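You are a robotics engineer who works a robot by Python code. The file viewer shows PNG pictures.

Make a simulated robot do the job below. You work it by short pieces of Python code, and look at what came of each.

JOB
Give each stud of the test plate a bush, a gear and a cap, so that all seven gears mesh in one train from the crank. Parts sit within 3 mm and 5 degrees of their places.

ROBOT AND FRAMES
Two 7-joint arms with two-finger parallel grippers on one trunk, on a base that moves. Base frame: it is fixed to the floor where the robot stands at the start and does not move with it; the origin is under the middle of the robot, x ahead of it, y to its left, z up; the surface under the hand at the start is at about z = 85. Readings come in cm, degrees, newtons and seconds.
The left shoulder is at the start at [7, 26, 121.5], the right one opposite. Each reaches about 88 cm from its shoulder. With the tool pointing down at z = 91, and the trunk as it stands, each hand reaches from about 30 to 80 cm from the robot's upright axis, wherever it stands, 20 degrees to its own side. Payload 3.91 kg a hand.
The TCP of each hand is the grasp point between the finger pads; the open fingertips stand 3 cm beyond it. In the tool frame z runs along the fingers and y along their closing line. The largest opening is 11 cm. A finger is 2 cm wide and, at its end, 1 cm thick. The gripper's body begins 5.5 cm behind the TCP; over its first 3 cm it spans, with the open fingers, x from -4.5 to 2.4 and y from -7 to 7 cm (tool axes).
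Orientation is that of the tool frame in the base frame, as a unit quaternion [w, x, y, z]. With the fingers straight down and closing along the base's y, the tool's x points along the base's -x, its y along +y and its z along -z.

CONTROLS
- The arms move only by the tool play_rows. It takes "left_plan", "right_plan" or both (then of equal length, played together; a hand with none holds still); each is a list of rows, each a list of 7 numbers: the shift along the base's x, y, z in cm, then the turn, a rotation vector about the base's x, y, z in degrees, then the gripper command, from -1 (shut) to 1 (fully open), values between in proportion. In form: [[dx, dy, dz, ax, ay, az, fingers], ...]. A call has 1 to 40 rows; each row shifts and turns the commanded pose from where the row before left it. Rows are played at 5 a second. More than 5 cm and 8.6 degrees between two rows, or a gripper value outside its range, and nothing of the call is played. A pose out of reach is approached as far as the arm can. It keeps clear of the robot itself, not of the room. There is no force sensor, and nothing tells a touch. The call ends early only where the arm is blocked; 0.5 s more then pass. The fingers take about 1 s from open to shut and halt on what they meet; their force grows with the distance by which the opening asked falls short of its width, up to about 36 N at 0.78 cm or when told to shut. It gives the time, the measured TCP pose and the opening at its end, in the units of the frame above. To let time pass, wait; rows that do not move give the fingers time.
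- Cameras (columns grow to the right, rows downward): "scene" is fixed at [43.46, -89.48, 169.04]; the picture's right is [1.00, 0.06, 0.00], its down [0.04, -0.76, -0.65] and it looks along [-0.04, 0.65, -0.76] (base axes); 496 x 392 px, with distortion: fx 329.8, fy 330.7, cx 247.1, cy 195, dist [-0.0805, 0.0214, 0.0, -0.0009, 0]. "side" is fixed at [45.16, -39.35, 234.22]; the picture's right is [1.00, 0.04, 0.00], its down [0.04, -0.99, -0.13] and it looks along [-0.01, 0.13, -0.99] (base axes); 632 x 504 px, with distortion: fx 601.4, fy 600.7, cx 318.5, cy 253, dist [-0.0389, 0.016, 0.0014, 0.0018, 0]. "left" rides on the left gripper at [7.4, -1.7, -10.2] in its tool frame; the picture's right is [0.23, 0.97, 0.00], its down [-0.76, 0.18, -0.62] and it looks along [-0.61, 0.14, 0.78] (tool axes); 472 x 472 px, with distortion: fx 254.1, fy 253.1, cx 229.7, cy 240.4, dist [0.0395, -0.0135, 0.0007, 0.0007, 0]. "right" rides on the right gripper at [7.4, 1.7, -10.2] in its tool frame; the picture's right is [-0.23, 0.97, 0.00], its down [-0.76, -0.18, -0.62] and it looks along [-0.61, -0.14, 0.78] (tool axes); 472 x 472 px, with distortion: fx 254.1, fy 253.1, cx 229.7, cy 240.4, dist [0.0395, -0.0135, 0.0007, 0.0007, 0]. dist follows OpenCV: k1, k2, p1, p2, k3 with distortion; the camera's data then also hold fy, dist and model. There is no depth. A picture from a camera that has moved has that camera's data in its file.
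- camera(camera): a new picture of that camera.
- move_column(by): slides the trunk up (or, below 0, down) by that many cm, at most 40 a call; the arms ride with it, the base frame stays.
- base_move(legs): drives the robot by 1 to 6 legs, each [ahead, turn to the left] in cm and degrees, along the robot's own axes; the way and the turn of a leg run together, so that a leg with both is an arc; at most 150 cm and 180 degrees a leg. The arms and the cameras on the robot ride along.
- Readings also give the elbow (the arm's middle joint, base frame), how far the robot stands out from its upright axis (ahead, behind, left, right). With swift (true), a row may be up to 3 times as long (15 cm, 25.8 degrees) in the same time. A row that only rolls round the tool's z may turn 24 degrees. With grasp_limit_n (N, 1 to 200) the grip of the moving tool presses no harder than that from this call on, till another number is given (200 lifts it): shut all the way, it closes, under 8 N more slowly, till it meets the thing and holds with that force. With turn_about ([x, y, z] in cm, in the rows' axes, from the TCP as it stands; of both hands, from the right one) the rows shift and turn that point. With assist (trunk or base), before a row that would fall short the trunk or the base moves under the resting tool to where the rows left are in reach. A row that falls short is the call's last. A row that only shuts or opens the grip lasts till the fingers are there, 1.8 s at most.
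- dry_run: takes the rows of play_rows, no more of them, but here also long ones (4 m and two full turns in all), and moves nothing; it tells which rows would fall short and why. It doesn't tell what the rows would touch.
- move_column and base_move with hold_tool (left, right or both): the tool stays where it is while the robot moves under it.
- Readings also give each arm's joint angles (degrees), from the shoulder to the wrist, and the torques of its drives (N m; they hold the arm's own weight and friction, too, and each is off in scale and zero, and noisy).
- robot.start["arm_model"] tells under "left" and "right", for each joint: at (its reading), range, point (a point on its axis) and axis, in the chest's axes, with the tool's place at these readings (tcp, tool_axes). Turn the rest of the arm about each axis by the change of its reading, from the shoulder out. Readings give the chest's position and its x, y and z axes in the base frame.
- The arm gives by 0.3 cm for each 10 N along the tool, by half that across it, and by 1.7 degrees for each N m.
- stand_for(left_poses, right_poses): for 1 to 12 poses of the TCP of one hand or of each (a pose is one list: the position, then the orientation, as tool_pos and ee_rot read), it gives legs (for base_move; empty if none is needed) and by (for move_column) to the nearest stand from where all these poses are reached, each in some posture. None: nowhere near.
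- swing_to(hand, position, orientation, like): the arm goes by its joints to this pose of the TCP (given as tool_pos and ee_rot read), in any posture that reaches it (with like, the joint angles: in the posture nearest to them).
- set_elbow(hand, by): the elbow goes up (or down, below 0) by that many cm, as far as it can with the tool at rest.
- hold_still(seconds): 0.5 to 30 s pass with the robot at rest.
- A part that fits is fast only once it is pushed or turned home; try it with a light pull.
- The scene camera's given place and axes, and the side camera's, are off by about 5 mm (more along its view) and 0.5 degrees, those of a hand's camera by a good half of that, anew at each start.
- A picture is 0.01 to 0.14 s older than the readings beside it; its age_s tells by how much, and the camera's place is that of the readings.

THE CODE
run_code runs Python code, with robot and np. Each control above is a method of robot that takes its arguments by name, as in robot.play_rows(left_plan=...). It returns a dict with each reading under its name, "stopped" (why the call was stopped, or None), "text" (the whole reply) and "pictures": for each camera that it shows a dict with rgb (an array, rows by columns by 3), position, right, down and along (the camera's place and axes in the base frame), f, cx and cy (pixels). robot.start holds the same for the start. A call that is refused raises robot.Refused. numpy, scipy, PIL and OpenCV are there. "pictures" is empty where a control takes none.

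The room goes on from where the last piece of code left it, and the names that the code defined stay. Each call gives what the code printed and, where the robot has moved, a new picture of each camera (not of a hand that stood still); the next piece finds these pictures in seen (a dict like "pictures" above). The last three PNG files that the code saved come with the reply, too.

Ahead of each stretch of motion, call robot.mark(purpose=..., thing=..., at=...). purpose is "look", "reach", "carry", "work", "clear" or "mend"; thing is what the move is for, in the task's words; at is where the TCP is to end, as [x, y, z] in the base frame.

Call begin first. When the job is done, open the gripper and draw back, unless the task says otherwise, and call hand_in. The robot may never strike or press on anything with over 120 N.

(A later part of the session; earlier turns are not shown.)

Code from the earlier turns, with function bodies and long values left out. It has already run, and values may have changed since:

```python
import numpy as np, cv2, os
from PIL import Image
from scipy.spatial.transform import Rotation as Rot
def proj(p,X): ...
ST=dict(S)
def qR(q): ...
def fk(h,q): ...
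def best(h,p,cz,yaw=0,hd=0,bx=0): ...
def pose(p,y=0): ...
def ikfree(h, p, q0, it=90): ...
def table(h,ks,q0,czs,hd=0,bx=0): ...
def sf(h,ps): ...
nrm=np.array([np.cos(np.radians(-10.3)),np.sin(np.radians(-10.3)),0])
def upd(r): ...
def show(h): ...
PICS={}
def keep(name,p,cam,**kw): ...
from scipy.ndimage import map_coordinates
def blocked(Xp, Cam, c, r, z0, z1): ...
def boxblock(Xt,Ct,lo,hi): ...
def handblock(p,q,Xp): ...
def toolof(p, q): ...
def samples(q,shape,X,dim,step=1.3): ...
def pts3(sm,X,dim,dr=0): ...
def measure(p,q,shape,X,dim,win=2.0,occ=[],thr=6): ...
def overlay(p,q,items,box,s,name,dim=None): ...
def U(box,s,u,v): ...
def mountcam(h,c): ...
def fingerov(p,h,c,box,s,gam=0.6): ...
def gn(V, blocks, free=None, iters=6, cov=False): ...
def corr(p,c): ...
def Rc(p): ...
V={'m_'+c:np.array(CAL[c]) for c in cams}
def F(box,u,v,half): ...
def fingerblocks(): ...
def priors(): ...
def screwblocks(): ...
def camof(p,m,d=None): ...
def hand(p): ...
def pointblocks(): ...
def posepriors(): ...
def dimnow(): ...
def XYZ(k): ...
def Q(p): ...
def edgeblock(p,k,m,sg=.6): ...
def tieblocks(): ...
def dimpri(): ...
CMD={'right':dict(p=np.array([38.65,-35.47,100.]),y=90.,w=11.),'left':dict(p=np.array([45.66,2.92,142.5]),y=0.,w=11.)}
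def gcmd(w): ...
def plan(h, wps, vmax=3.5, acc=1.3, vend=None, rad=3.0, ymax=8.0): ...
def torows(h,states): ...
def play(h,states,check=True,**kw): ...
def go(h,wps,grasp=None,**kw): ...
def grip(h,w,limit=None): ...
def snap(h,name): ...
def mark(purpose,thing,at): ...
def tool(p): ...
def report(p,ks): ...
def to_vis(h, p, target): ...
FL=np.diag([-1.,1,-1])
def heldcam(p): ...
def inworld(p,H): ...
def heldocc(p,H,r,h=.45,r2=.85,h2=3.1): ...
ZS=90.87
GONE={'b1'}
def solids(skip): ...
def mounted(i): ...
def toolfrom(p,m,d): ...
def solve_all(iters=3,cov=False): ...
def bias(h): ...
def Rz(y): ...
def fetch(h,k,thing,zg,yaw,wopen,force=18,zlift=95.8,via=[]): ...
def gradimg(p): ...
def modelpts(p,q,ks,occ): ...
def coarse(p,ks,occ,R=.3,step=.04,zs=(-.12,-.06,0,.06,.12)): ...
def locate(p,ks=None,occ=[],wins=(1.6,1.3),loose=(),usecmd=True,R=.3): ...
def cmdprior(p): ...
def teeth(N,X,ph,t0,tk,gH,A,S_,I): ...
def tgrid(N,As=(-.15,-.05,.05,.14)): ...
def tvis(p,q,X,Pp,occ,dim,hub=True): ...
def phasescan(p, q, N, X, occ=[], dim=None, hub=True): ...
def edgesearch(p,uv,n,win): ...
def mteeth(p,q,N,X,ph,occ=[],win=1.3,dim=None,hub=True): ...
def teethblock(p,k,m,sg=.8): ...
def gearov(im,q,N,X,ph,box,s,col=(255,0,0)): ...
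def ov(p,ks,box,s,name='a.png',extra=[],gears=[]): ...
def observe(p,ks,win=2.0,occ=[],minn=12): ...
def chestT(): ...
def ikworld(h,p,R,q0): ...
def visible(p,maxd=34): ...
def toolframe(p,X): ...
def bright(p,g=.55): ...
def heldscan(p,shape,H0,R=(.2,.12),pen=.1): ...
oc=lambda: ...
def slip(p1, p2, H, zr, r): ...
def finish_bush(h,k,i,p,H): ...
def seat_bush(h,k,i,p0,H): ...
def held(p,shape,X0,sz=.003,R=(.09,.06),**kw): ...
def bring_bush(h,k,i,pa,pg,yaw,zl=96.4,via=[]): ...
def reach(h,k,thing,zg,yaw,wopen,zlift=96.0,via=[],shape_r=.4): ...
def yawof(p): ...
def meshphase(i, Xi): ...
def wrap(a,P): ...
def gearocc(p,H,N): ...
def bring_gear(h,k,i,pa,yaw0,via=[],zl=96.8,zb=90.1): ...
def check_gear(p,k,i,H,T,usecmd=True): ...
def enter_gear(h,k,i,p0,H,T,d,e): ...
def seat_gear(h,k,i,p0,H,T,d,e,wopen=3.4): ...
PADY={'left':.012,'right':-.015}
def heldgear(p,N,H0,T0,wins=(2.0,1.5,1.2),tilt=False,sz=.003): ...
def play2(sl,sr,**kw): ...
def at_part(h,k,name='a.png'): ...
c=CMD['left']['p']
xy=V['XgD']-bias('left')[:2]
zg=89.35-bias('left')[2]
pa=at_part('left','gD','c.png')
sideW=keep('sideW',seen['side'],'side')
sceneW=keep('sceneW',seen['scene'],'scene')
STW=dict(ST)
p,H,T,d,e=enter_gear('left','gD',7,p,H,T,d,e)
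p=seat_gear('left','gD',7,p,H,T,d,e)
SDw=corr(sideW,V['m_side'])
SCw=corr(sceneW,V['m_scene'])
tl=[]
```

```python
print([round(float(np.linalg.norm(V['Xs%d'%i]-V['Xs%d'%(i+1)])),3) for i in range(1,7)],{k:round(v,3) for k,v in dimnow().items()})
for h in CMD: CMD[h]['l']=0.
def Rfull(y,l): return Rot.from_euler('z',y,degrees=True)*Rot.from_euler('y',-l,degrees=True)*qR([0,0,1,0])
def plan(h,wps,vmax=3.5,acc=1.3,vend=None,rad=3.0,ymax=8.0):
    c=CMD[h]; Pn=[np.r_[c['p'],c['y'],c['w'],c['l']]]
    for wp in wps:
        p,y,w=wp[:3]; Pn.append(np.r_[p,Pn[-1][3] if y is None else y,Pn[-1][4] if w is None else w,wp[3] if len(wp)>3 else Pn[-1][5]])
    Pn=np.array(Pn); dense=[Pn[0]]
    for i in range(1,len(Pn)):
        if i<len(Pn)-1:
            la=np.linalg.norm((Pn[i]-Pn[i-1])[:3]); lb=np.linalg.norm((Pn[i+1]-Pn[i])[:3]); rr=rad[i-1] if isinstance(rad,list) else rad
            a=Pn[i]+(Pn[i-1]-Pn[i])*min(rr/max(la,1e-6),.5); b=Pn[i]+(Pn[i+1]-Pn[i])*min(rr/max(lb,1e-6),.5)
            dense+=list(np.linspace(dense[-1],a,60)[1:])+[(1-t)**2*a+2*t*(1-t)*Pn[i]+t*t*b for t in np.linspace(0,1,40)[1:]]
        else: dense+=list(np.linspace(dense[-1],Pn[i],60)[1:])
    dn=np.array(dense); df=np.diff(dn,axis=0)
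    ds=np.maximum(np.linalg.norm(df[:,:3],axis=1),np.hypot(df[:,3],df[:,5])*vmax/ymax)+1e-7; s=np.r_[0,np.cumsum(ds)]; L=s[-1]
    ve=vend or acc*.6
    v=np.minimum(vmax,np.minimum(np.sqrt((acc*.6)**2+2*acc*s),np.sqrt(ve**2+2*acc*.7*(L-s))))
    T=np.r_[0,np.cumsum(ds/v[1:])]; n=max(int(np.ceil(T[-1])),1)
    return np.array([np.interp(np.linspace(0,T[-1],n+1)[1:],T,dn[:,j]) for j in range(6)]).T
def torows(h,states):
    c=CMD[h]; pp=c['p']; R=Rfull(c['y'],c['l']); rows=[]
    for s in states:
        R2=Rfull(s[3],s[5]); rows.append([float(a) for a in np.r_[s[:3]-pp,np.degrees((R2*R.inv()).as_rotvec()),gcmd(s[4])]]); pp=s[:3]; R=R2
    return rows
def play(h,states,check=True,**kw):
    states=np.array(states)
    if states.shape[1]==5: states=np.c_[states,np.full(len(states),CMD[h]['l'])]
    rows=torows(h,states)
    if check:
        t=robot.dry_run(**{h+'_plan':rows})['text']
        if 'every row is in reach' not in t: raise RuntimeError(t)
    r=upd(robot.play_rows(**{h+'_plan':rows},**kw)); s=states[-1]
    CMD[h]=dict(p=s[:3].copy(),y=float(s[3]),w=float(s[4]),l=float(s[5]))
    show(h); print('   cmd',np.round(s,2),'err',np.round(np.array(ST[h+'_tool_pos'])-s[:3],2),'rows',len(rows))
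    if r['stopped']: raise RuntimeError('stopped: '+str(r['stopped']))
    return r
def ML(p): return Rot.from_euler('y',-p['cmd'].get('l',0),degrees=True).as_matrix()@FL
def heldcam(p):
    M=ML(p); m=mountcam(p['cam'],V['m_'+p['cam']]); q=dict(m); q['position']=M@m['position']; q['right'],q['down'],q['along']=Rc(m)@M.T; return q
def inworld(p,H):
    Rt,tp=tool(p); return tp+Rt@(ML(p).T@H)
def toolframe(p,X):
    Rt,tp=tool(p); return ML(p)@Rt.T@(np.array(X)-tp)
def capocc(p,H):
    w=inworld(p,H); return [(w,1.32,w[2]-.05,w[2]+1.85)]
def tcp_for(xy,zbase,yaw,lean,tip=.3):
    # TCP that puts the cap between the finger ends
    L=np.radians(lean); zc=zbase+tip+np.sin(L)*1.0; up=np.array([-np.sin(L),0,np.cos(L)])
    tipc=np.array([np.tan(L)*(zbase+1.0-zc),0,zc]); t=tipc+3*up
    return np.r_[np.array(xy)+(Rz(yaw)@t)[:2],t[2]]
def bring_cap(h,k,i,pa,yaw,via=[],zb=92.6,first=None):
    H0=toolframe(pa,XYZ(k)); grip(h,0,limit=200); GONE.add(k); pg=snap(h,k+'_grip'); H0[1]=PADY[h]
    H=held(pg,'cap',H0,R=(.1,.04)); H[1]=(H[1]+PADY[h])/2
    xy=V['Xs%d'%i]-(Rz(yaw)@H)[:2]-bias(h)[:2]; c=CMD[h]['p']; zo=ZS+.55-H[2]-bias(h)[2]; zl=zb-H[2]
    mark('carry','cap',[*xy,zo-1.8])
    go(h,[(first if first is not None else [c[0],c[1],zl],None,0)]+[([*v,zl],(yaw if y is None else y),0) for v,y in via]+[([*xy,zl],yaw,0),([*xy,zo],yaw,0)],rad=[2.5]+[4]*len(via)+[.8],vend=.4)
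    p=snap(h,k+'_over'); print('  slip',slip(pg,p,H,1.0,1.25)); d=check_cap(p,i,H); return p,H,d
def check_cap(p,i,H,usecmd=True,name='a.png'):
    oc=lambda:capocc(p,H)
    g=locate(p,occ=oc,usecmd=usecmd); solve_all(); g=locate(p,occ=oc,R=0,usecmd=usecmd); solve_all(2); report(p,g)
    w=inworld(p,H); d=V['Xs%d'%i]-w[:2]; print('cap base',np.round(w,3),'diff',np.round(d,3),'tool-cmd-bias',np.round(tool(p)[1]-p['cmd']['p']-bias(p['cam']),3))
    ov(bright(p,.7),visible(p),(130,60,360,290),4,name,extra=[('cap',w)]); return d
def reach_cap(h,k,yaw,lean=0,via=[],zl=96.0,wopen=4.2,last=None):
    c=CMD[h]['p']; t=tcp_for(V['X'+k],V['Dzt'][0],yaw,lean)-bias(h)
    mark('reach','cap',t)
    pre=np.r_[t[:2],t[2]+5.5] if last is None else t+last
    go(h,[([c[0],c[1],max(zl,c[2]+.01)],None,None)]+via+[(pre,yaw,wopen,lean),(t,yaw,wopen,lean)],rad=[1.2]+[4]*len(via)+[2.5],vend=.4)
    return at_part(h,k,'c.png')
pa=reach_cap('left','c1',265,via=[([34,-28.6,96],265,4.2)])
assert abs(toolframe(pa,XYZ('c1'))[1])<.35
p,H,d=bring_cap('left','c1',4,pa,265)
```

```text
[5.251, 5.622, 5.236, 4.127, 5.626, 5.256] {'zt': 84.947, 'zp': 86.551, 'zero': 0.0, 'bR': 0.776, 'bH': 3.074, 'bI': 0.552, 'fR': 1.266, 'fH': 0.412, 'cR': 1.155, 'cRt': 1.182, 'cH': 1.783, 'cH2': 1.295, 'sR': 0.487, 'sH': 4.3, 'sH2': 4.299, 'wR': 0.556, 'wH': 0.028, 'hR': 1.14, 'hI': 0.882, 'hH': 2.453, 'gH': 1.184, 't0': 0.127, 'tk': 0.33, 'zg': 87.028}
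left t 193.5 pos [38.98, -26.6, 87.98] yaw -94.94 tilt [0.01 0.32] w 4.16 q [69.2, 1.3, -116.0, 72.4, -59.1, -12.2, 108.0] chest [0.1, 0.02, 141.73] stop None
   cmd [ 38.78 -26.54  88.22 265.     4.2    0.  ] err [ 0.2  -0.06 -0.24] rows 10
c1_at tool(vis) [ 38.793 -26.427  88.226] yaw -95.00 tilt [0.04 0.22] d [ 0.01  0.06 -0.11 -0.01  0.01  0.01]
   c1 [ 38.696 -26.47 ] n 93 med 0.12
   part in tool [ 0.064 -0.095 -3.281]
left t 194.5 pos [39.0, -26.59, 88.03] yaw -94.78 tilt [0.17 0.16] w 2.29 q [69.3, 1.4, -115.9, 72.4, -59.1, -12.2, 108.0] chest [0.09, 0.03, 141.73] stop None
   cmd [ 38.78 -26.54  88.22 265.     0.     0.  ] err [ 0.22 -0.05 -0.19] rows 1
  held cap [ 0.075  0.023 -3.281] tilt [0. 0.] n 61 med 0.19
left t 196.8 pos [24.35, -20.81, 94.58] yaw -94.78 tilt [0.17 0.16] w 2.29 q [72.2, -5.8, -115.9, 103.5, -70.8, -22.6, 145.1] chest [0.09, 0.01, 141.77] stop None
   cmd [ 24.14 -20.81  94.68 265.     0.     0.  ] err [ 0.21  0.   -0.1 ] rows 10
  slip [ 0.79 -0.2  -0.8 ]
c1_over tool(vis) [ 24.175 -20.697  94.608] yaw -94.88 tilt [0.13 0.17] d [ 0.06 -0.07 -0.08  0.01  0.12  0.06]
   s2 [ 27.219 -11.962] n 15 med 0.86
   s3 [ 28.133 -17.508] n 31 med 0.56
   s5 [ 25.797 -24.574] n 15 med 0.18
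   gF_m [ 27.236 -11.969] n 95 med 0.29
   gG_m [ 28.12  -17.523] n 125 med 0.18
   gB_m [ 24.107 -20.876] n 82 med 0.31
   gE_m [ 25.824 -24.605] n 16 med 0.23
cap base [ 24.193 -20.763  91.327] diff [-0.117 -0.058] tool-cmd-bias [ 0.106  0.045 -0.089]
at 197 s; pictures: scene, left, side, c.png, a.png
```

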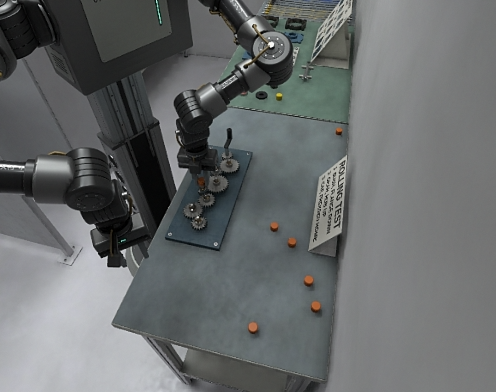

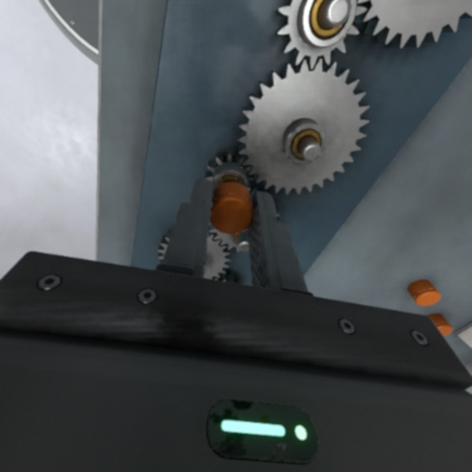

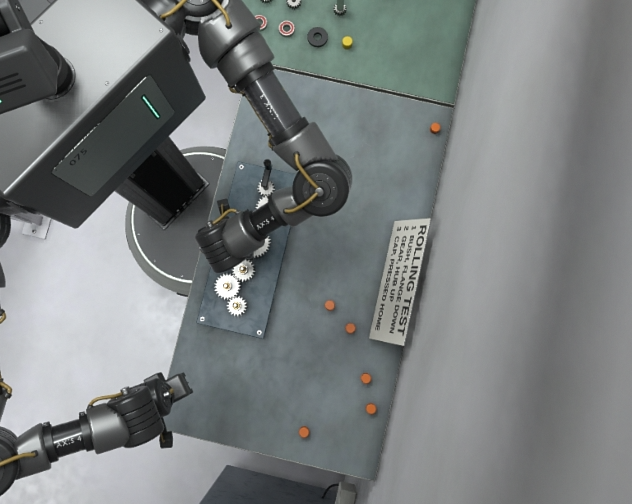

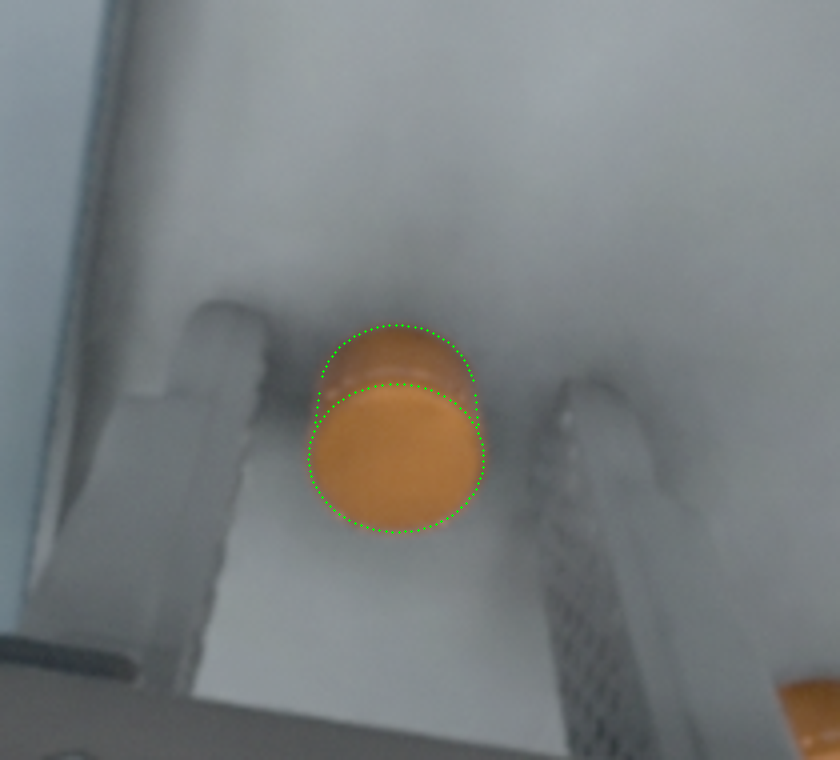

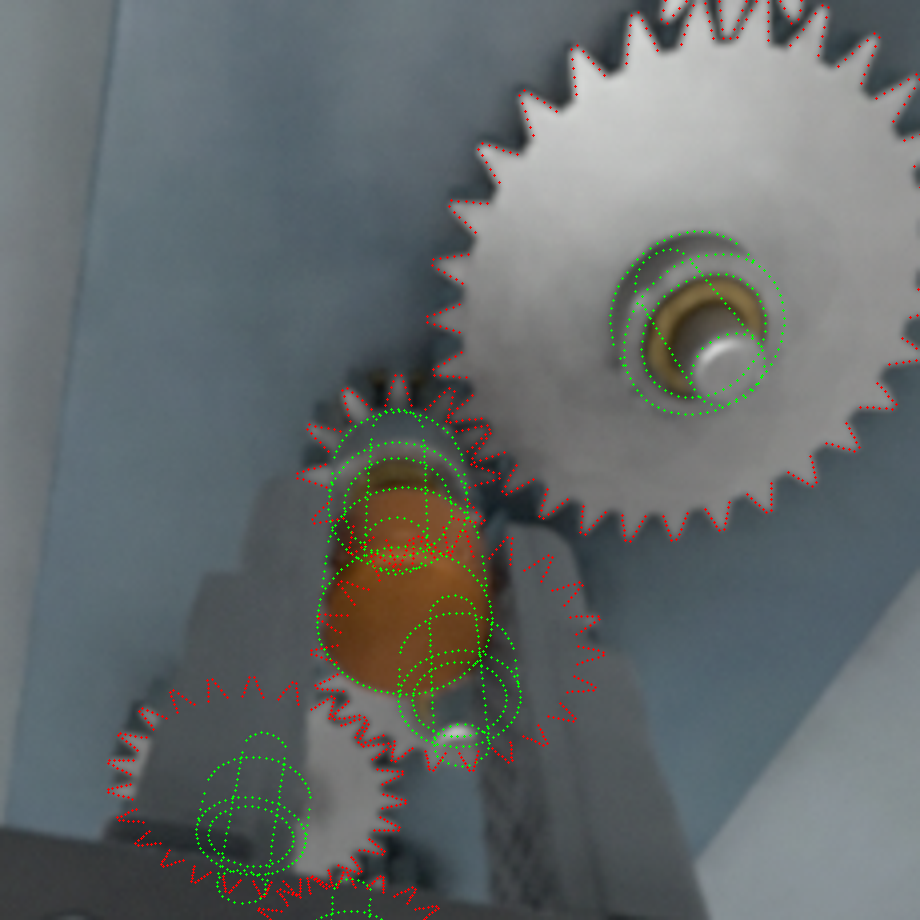

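```python
ZS=90.92
def captop(p,H):
    # image row of the cap's far top edge (for slip in the fingers)
    q=heldcam(p); u=proj(q,H+[1.18,0,1.78])[0]; im=p['rgb'].astype(float); ch=(im[...,0]-im[...,2])/(im[...,0]+im[...,2]+10); vs=np.arange(u[1]-7,u[1]+9,.1)
    pr=np.mean([map_coordinates(ch,[vs,np.full(len(vs),u[0]+dx)],order=1) for dx in range(-3,4)],0); mid=(pr[:20].mean()+pr[-20:].mean())/2
    return float(vs[np.argmax(pr<mid)])
def push(h,k,i,p0,H,zbase,d=None,n=6,tag='in'):
    # command the cap's foot to zbase (reckoned from the free-air picture p0)
    c=CMD[h]; z=p0['cmd']['p'][2]+zbase-inworld(p0,H)[2]; xy=c['p'][:2]+(0 if d is None else d)
    fs=np.linspace(0,1,n+1)[1:]**1.15
    play(h,np.array([np.r_[xy,c['p'][2]+(z-c['p'][2])*f,c['y'],c['w']] for f in fs]))
    p=snap(h,k+'_'+tag); d=check_cap(p,i,H,usecmd=False); z=inworld(p,H)[2]
    print('  >> asked %.2f got %.2f lag %.2f slip px %.2f'%(zbase,z,z-zbase,captop(p,H)-captop(p0,H)),ST[h+'_joint torques']); return p,d
p0=p; print(ST['left_joint torques'],captop(PICS['c1_grip'],H),captop(p0,H))
p,d=push('left','c1',4,p0,H,90.3,d*.9)
```

```text
[15.55, -1.34, 7.91, 0.97, 0.12, 0.15, -0.13] 232.793762612079 232.49376261207902
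left t 198.3 pos [24.2, -20.8, 93.68] yaw -94.94 tilt [0.17 0.15] w 2.29 q [71.1, -6.0, -116.5, 101.8, -70.0, -23.2, 143.6] chest [0.08, 0.02, 141.77] stop None
   cmd [ 24.04 -20.87  93.65 265.     0.     0.  ] err [0.16 0.07 0.03] rows 6
c1_in tool(vis) [ 24.051 -20.811  93.612] yaw -94.89 tilt [0.23 0.11] d [ 0.07 -0.11 -0.06 -0.1   0.08  0.04]
   s2 [ 27.219 -11.965] n 16 med 0.49
   s3 [ 28.135 -17.509] n 33 med 0.42
   s5 [ 25.795 -24.572] n 12 med 0.09
   gF_m [ 27.238 -11.972] n 93 med 0.29
   gG_m [ 28.121 -17.523] n 130 med 0.24
   gB_m [ 24.102 -20.882] n 39 med 0.46
   gE_m [ 25.821 -24.604] n 32 med 0.17
cap base [ 24.075 -20.881  90.331] diff [-0.    0.06] tool-cmd-bias [ 0.089 -0.015 -0.058]
  >> asked 90.30 got 90.33 lag 0.03 slip px 0.00 [15.49, -2.27, 8.0, 0.93, 0.11, 0.2, -0.12]
at 198 s; pictures: scene, left, side, a.png
```

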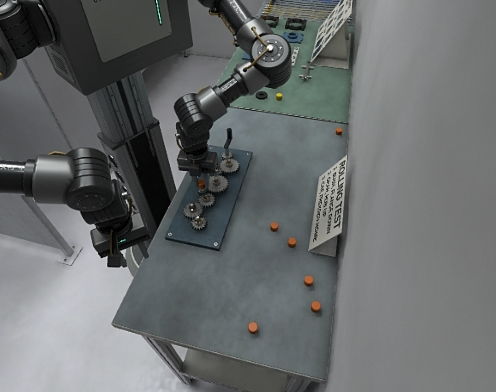

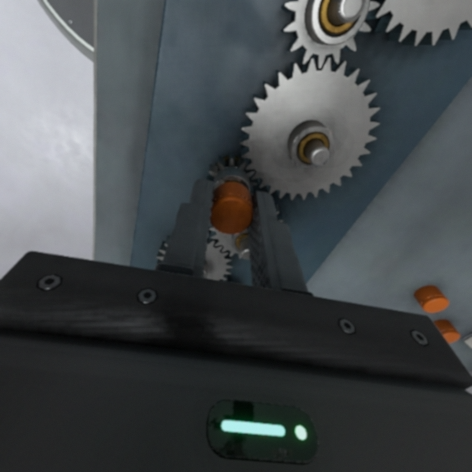

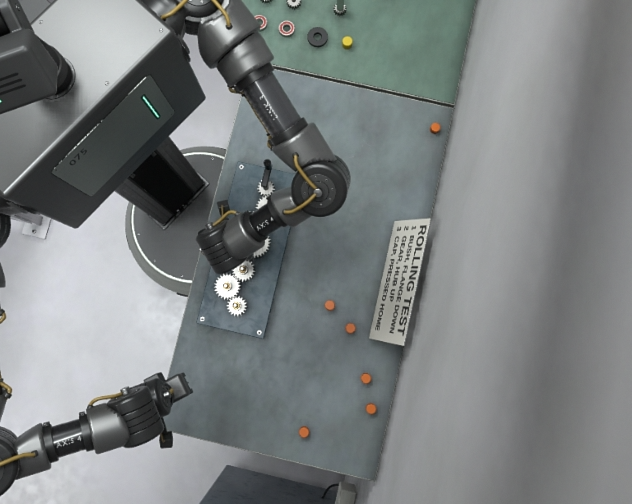

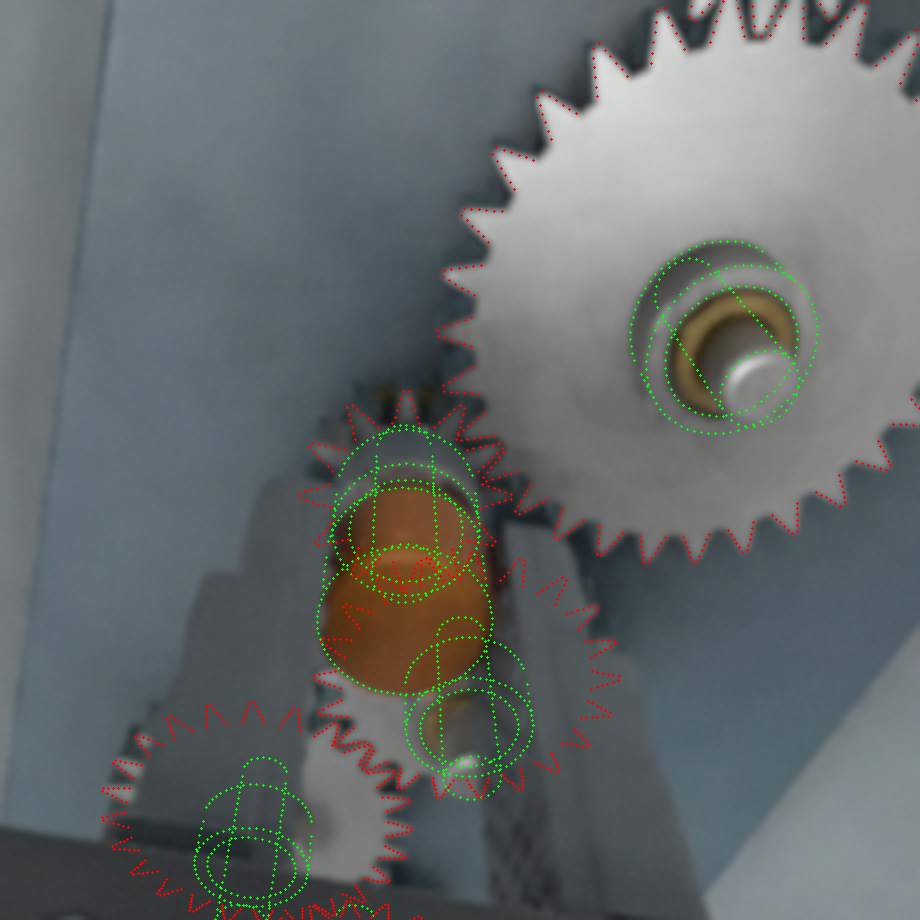

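```python
mark('work','cap',CMD['left']['p']-[0,0,.7])
p,d=push('left','c1',4,p0,H,89.2,d*.5,n=5,tag='p1')
```

```text
left t 199.6 pos [24.23, -21.01, 92.84] yaw -94.94 tilt [0.17 0.15] w 2.29 q [70.1, -5.9, -117.0, 100.3, -69.2, -23.7, 142.1] chest [0.09, 0.0, 141.74] stop None
   cmd [ 24.04 -20.84  92.55 265.     0.     0.  ] err [ 0.19 -0.17  0.29] rows 5
c1_p1 tool(vis) [ 24.051 -20.818  92.799] yaw -94.93 tilt [0.21 0.13] d [ 0.01 -0.06 -0.1  -0.05  0.07 -0.02]
   s2 [ 27.218 -11.97 ] n 15 med 0.41
   s3 [ 28.136 -17.513] n 37 med 0.38
   s5 [ 25.796 -24.573] n 15 med 0.19
   gF_m [ 27.238 -11.974] n 91 med 0.36
   gG_m [ 28.122 -17.526] n 136 med 0.22
   gB_m [ 24.104 -20.879] n 18 med 0.33
   gE_m [ 25.821 -24.605] n 40 med 0.28
cap base [ 24.074 -20.886  89.517] diff [0.001 0.065] tool-cmd-bias [ 0.09  -0.05   0.226]
  >> asked 89.20 got 89.52 lag 0.32 slip px 0.10 [12.67, -2.27, 6.59, 0.36, 0.5, 0.21, -0.08]
at 200 s; pictures: scene, left, side, a.png
```

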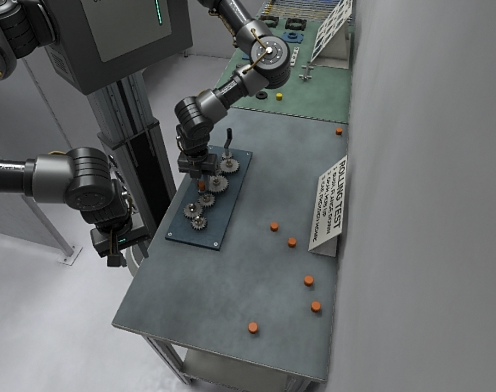

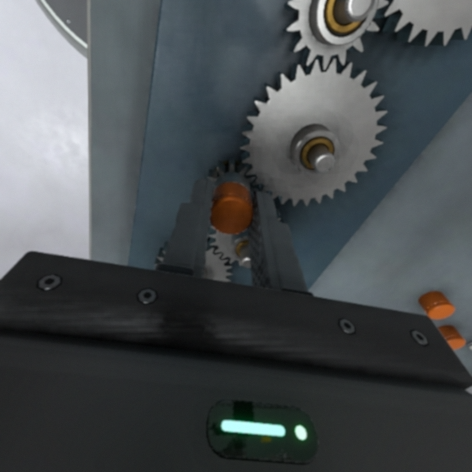

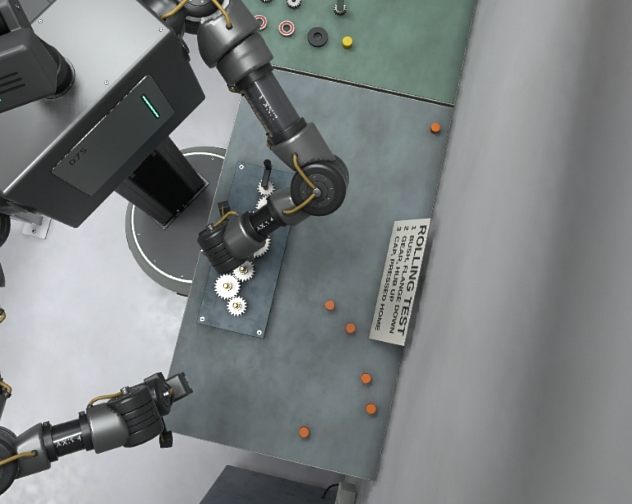

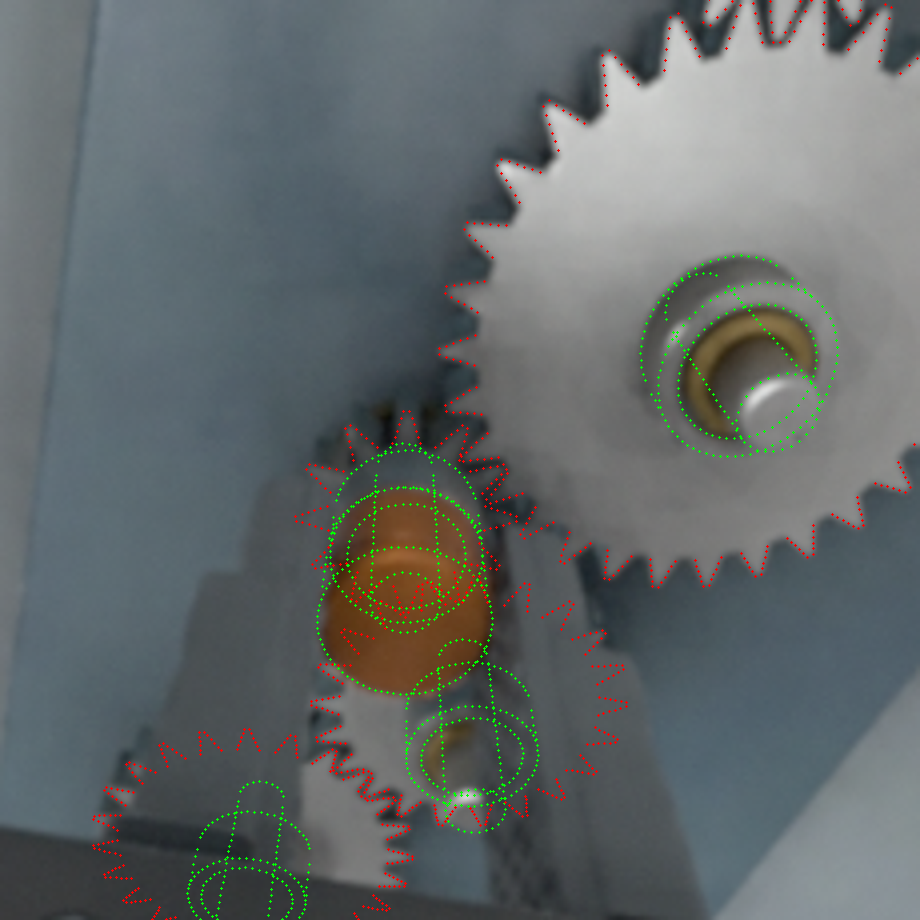

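```python
p,d=push('left','c1',4,p0,H,88.75,None,n=3,tag='p2')
zh=inworld(p,H)[2]
p,d=push('left','c1',4,p0,H,89.55+.25,None,n=4,tag='pull')
```

```text
left t 200.5 pos [24.23, -21.01, 92.84] yaw -94.94 tilt [0.08 0.08] w 2.29 q [70.0, -5.9, -116.9, 100.3, -69.2, -23.8, 142.0] chest [-0.02, -0.02, 141.69] stop None
   cmd [ 24.04 -20.84  92.11 265.     0.     0.  ] err [ 0.19 -0.17  0.73] rows 3
c1_p2 tool(vis) [ 24.05  -20.813  92.794] yaw -94.94 tilt [0.24 0.04] d [ 0.02 -0.06 -0.1  -0.06  0.06 -0.03]
   s2 [ 27.217 -11.975] n 17 med 0.57
   s3 [ 28.141 -17.518] n 38 med 0.38
   s5 [ 25.796 -24.574] n 13 med 0.14
   gF_m [ 27.238 -11.977] n 91 med 0.35
   gG_m [ 28.122 -17.527] n 138 med 0.22
   gB_m [ 24.104 -20.881] n 21 med 0.28
   gE_m [ 25.82  -24.606] n 41 med 0.20
cap base [ 24.075 -20.887  89.513] diff [0.002 0.064] tool-cmd-bias [ 0.088 -0.044  0.669]
  >> asked 88.75 got 89.51 lag 0.76 slip px 0.20 [8.43, -1.76, 3.45, -1.01, 0.62, 0.33, -0.14]
left t 201.8 pos [24.24, -20.95, 93.18] yaw -94.78 tilt [0.08 0.08] w 2.29 q [70.3, -5.8, -116.6, 101.1, -69.7, -23.8, 142.8] chest [-0.1, -0.11, 141.78] stop None
   cmd [ 24.04 -20.84  93.16 265.     0.     0.  ] err [ 0.2  -0.11  0.02] rows 4
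c1_pull tool(vis) [ 24.056 -20.769  93.107] yaw -94.89 tilt [0.14 0.03] d [ 0.07 -0.12 -0.04 -0.01  0.14  0.03]
   s2 [ 27.216 -11.979] n 15 med 0.60
   s3 [ 28.139 -17.517] n 39 med 0.23
   s5 [ 25.795 -24.576] n 14 med 0.12
   gF_m [ 27.237 -11.979] n 94 med 0.37
   gG_m [ 28.12  -17.529] n 135 med 0.23
   gB_m [ 24.104 -20.881] n 20 med 0.34
   gE_m [ 25.819 -24.608] n 41 med 0.17
cap base [ 24.075 -20.843  89.826] diff [0.    0.019] tool-cmd-bias [ 0.095  0.001 -0.071]
  >> asked 89.80 got 89.83 lag 0.03 slip px 0.20 [14.86, -1.13, 7.44, 1.21, -0.11, 0.56, -0.13]
at 202 s; pictures: scene, left, side, a.png
```

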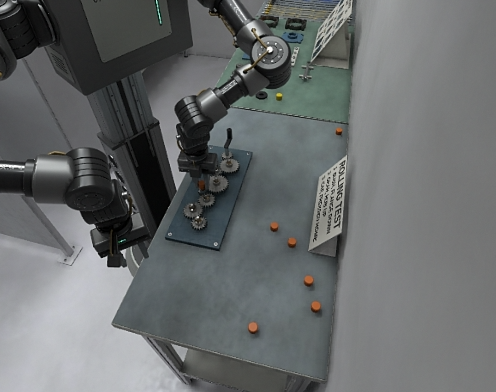

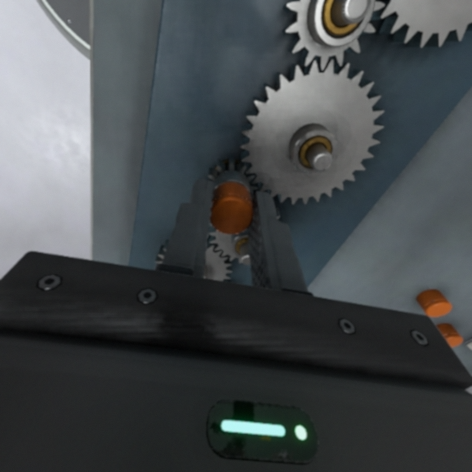

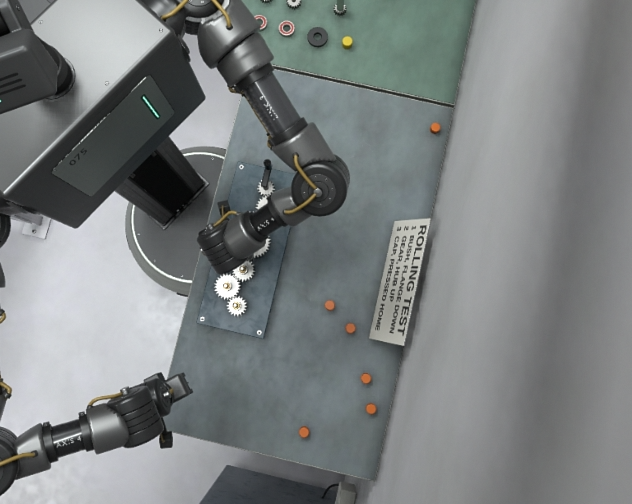

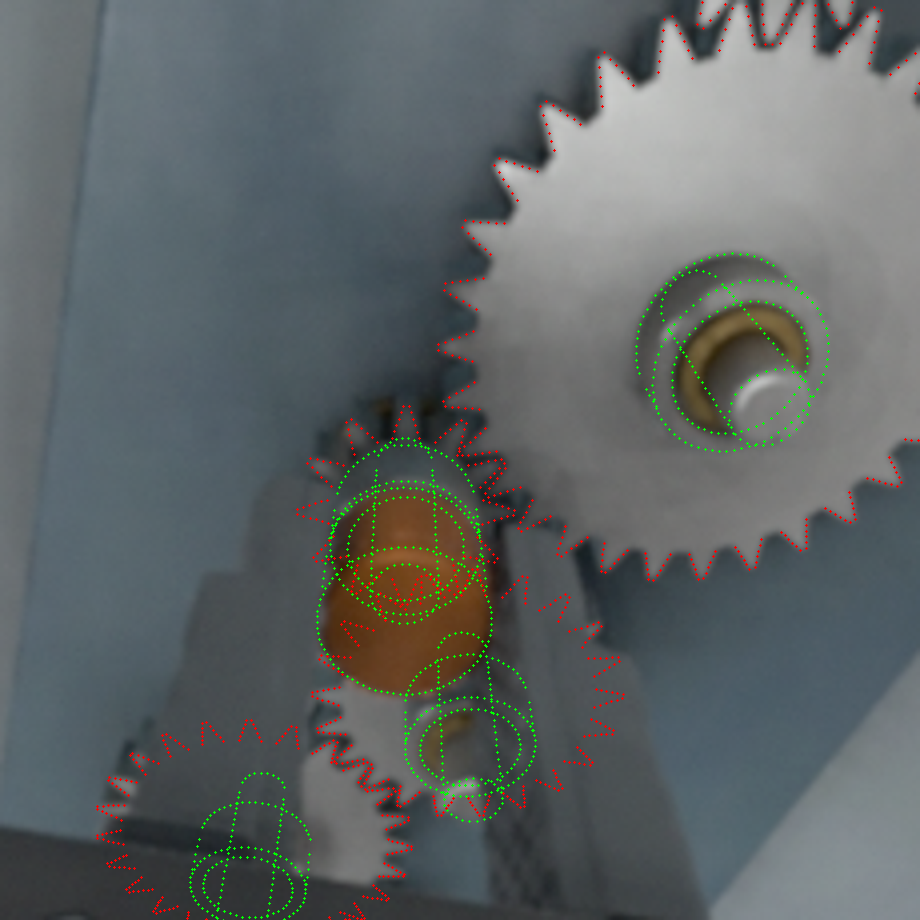

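```python
c=CMD['left']; zc=lambda zb:p0['cmd']['p'][2]+zb-inworld(p0,H)[2]
mark('mend','cap',[*c['p'][:2],zc(89.5)])
xy=c['p'][:2]+[0,.035]
play('left',np.array([np.r_[xy,zc(z),c['y'],0] for z in(90.2,90.8,91.3,91.5)]))
p0=snap('left','c1_over2'); d=check_cap(p0,4,H)
c=CMD['left']; xy=c['p'][:2]+d*.8
play('left',np.array([np.r_[xy,zc(z),c['y'],0] for z in(91.2,90.85,90.45,90.0,89.6,89.25,88.95,88.7,88.5,88.5)]))
p=snap('left','c1_p3'); d=check_cap(p,4,H,usecmd=False); print(captop(p,H)-captop(p0,H),ST['left_joint torques'])
```

```text
left t 203.0 pos [24.2, -20.8, 94.75] yaw -94.94 tilt [0.01 0.16] w 2.29 q [71.9, -5.8, -115.2, 103.5, -71.6, -22.7, 145.2] chest [-0.08, -0.16, 141.78] stop None
   cmd [ 24.04 -20.8   94.86 265.     0.     0.  ] err [ 0.16  0.   -0.11] rows 4
c1_over2 tool(vis) [ 24.019 -20.789  94.744] yaw -94.88 tilt [0.21 0.18] d [-0.01  0.02 -0.1  -0.02  0.13  0.03]
   s2 [ 27.222 -11.98 ] n 15 med 0.75
   s3 [ 28.136 -17.52 ] n 36 med 0.19
   s5 [ 25.794 -24.577] n 15 med 0.13
   gF_m [ 27.23 -11.98] n 89 med 0.25
   gG_m [ 28.116 -17.532] n 119 med 0.22
   gB_m [ 24.106 -20.882] n 79 med 0.32
   gE_m [ 25.819 -24.612] n 13 med 0.28
cap base [ 24.042 -20.855  91.463] diff [0.034 0.029] tool-cmd-bias [ 0.055 -0.051 -0.131]
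left t 205.1 pos [24.15, -20.95, 92.62] yaw -95.11 tilt [ 0.16 -0.01] w 2.29 q [69.9, -6.0, -117.3, 100.0, -68.8, -24.0, 141.7] chest [0.06, 0.1, 141.75] stop None
   cmd [ 24.07 -20.78  91.9  265.     0.     0.  ] err [ 0.08 -0.17  0.72] rows 10
c1_p3 tool(vis) [ 24.046 -20.817  92.699] yaw -95.09 tilt [ 0.28 -0.08] d [ 0.02 -0.07 -0.09 -0.05  0.14 -0.03]
   s2 [ 27.216 -11.985] n 16 med 0.43
   s3 [ 28.138 -17.519] n 38 med 0.20
   s5 [ 25.794 -24.576] n 13 med 0.16
   gF_m [ 27.236 -11.981] n 93 med 0.36
   gG_m [ 28.119 -17.531] n 142 med 0.19
   gB_m [ 24.104 -20.883] n 20 med 0.18
   gE_m [ 25.818 -24.609] n 45 med 0.14
cap base [ 24.072 -20.898  89.418] diff [0.003 0.072] tool-cmd-bias [ 0.055 -0.101  0.788]
1.0999999999999375 [8.07, -0.88, 3.25, -1.47, 0.9, 0.36, -0.09]
at 205 s; pictures: scene, left, side, a.png
```

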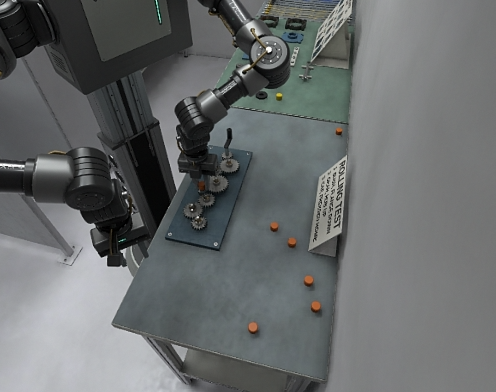

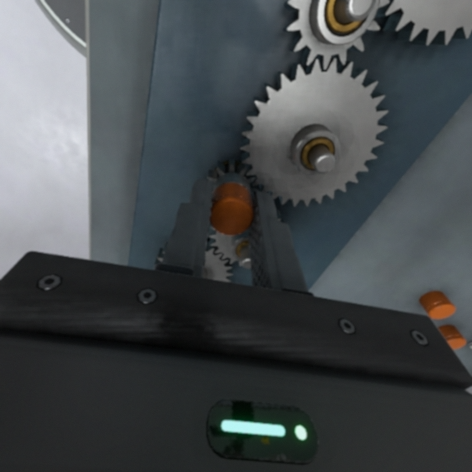

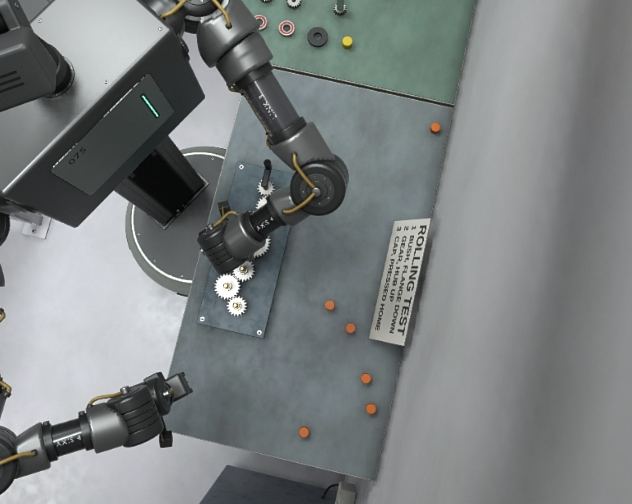

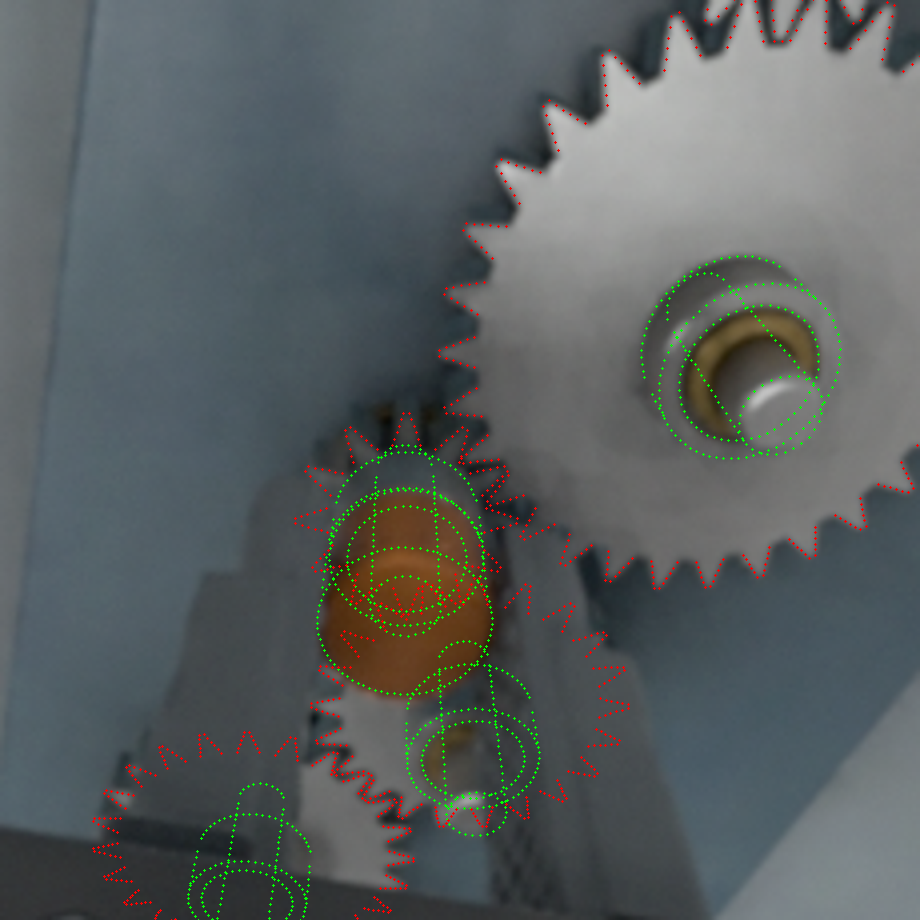

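```python
c=CMD['left']; xy=c['p'][:2]; mark('work','cap',[*xy,93.3])
play('left',np.array([np.r_[xy,z,c['y'],0] for z in(92.3,92.6,92.72)]))
pz=snap('left','c1_zero'); check_cap(pz,4,H,usecmd=False); print(captop(pz,H)-captop(p0,H),ST['left_joint torques'])
play('left',np.array([np.r_[xy,z,c['y'],0] for z in(92.72,92.72,92.8,92.95,93.1,93.25)]),grasp_limit_n=3)
p=snap('left','c1_pull2'); check_cap(p,4,H,usecmd=False); print('slip px',captop(p,H)-captop(pz,H),'rise',tool(p)[1][2]-tool(pz)[1][2],ST['left_joint torques'])
```

```text
left t 205.9 pos [24.15, -20.95, 92.62] yaw -95.11 tilt [ 0.16 -0.01] w 2.26 q [69.9, -5.9, -117.2, 100.4, -69.0, -24.1, 142.0] chest [0.01, -0.09, 141.8] stop None
   cmd [ 24.07 -20.78  92.72 265.     0.     0.  ] err [ 0.08 -0.17 -0.1 ] rows 3
c1_zero tool(vis) [ 24.054 -20.823  92.676] yaw -95.02 tilt [ 0.17 -0.05] d [ 0.02 -0.07 -0.08 -0.05  0.12 -0.03]
   s2 [ 27.216 -11.989] n 14 med 0.44
   s3 [ 28.143 -17.525] n 39 med 0.30
   s5 [ 25.794 -24.577] n 14 med 0.16
   gF_m [ 27.234 -11.984] n 93 med 0.34
   gG_m [ 28.118 -17.533] n 141 med 0.19
   gB_m [ 24.103 -20.882] n 20 med 0.36
   gE_m [ 25.818 -24.61 ] n 46 med 0.17
cap base [ 24.074 -20.902  89.395] diff [0.001 0.075] tool-cmd-bias [ 0.063 -0.106 -0.058]
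1.3999999999999204 [14.43, -1.64, 7.97, 1.92, -0.17, 0.72, -0.04]
left t 207.5 pos [24.3, -20.69, 93.17] yaw -94.94 tilt [ 0.16 -0.01] w 2.38 q [70.3, -5.7, -116.8, 101.3, -69.5, -24.1, 142.8] chest [-0.02, -0.06, 141.84] stop None
   cmd [ 24.07 -20.78  93.25 265.     0.     0.  ] err [ 0.23  0.09 -0.08] rows 6
c1_pull2 tool(vis) [ 24.067 -20.66   93.154] yaw -94.97 tilt [ 0.18 -0.13] d [-0.05 -0.07 -0.    0.03  0.11 -0.09]
   s2 [ 27.214 -11.995] n 19 med 0.70
   s3 [ 28.145 -17.525] n 36 med 0.24
   s5 [ 25.795 -24.578] n 18 med 0.16
   gF_m [ 27.238 -11.983] n 95 med 0.31
   gG_m [ 28.119 -17.533] n 141 med 0.20
   gB_m [ 24.104 -20.882] n 24 med 0.39
   gE_m [ 25.817 -24.61 ] n 49 med 0.21
cap base [ 24.088 -20.743  89.873] diff [-0.012 -0.084] tool-cmd-bias [ 0.076  0.059 -0.111]
slip px 0.19999999999998863 rise 0.4727041909331433 [16.43, -2.06, 8.18, 0.99, -0.14, 0.34, -0.16]
at 208 s; pictures: scene, left, side, a.png
```

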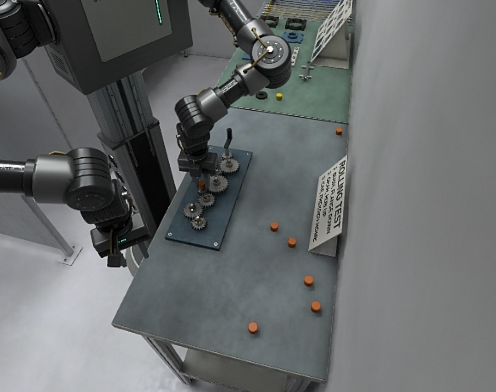

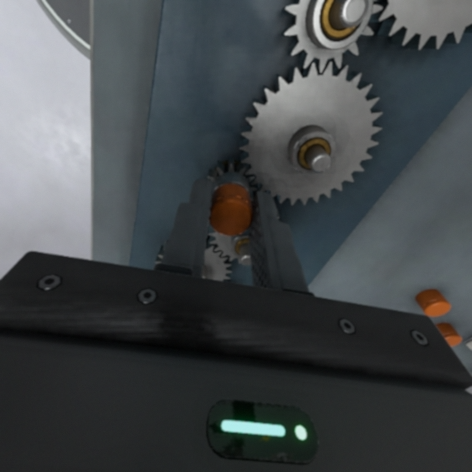

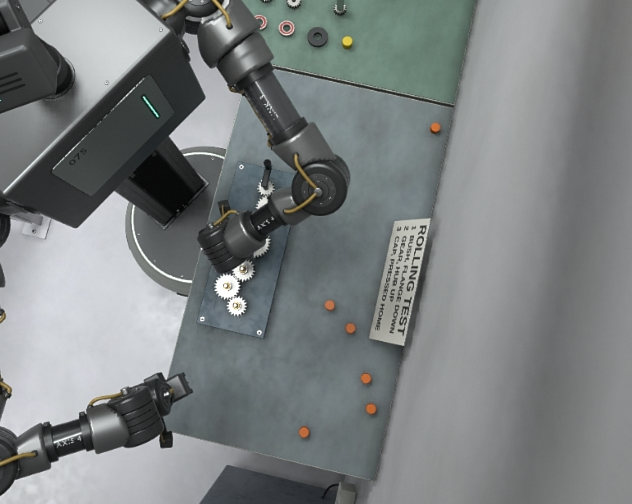

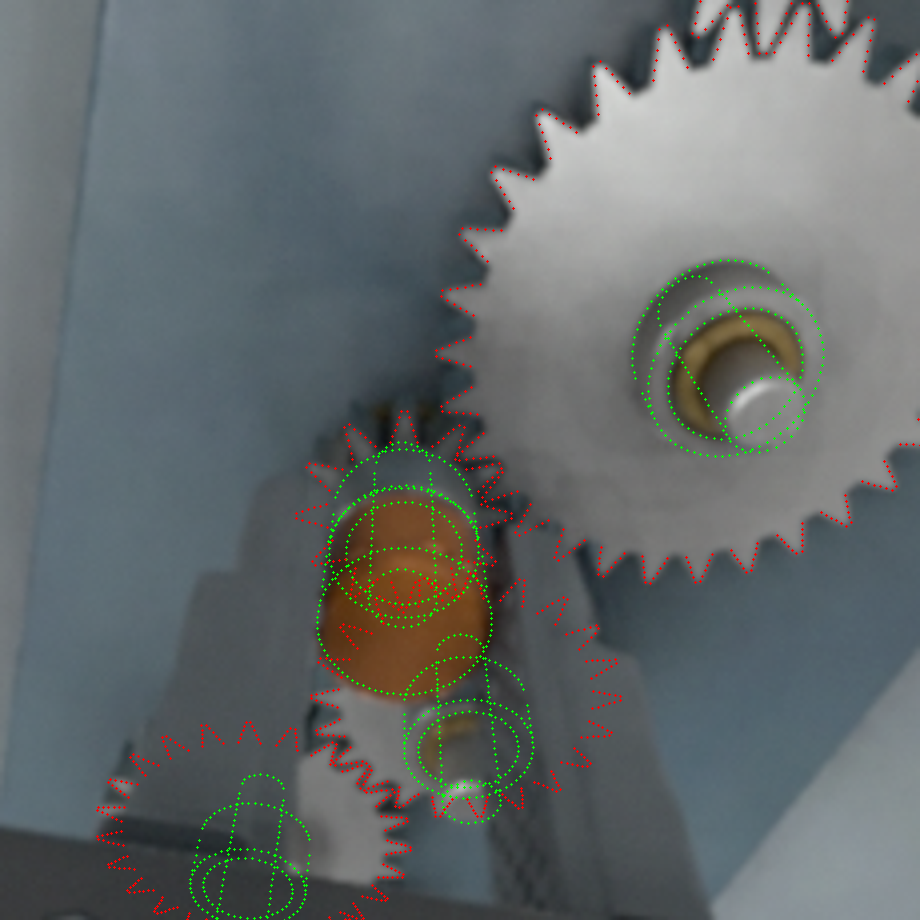

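```python
ns=['c1_in','c1_p2','c1_pull','c1_p3','c1_zero','c1_pull2']
tl=[np.array(Image.fromarray(bright(PICS[n],.5)['rgb']).crop((200,150,265,245)).resize((455,665),Image.BICUBIC)) for n in ns]
Image.fromarray(np.vstack([np.hstack(tl[:3]),np.hstack(tl[3:])])).save('a.png')
for n in ns:
    pp=PICS[n]; print(n,np.round(tool(pp)[1],3),captop(pp,H),np.round(proj(Q(pp),[*(V['Xs4']+Rz(265)[:2,0]*1.18),89.51+1.78])[0],1))
```

```text
c1_in [ 24.051 -20.827  93.608] 232.4759728793924 [226.2 223.5]
c1_p2 [ 24.05  -20.821  92.79 ] 232.6759728793924 [226.  231.7]
c1_pull [ 24.056 -20.775  93.105] 232.6759728793924 [225.9 229.1]
c1_p3 [ 24.046 -20.82   92.7  ] 233.57597287939234 [226.1 232.6]
c1_zero [ 24.054 -20.823  92.681] 233.87597287939232 [226.  232.7]
c1_pull2 [ 24.067 -20.66   93.154] 234.0759728793923 [225.5 230. ]
at 208 s; pictures: a.png
```

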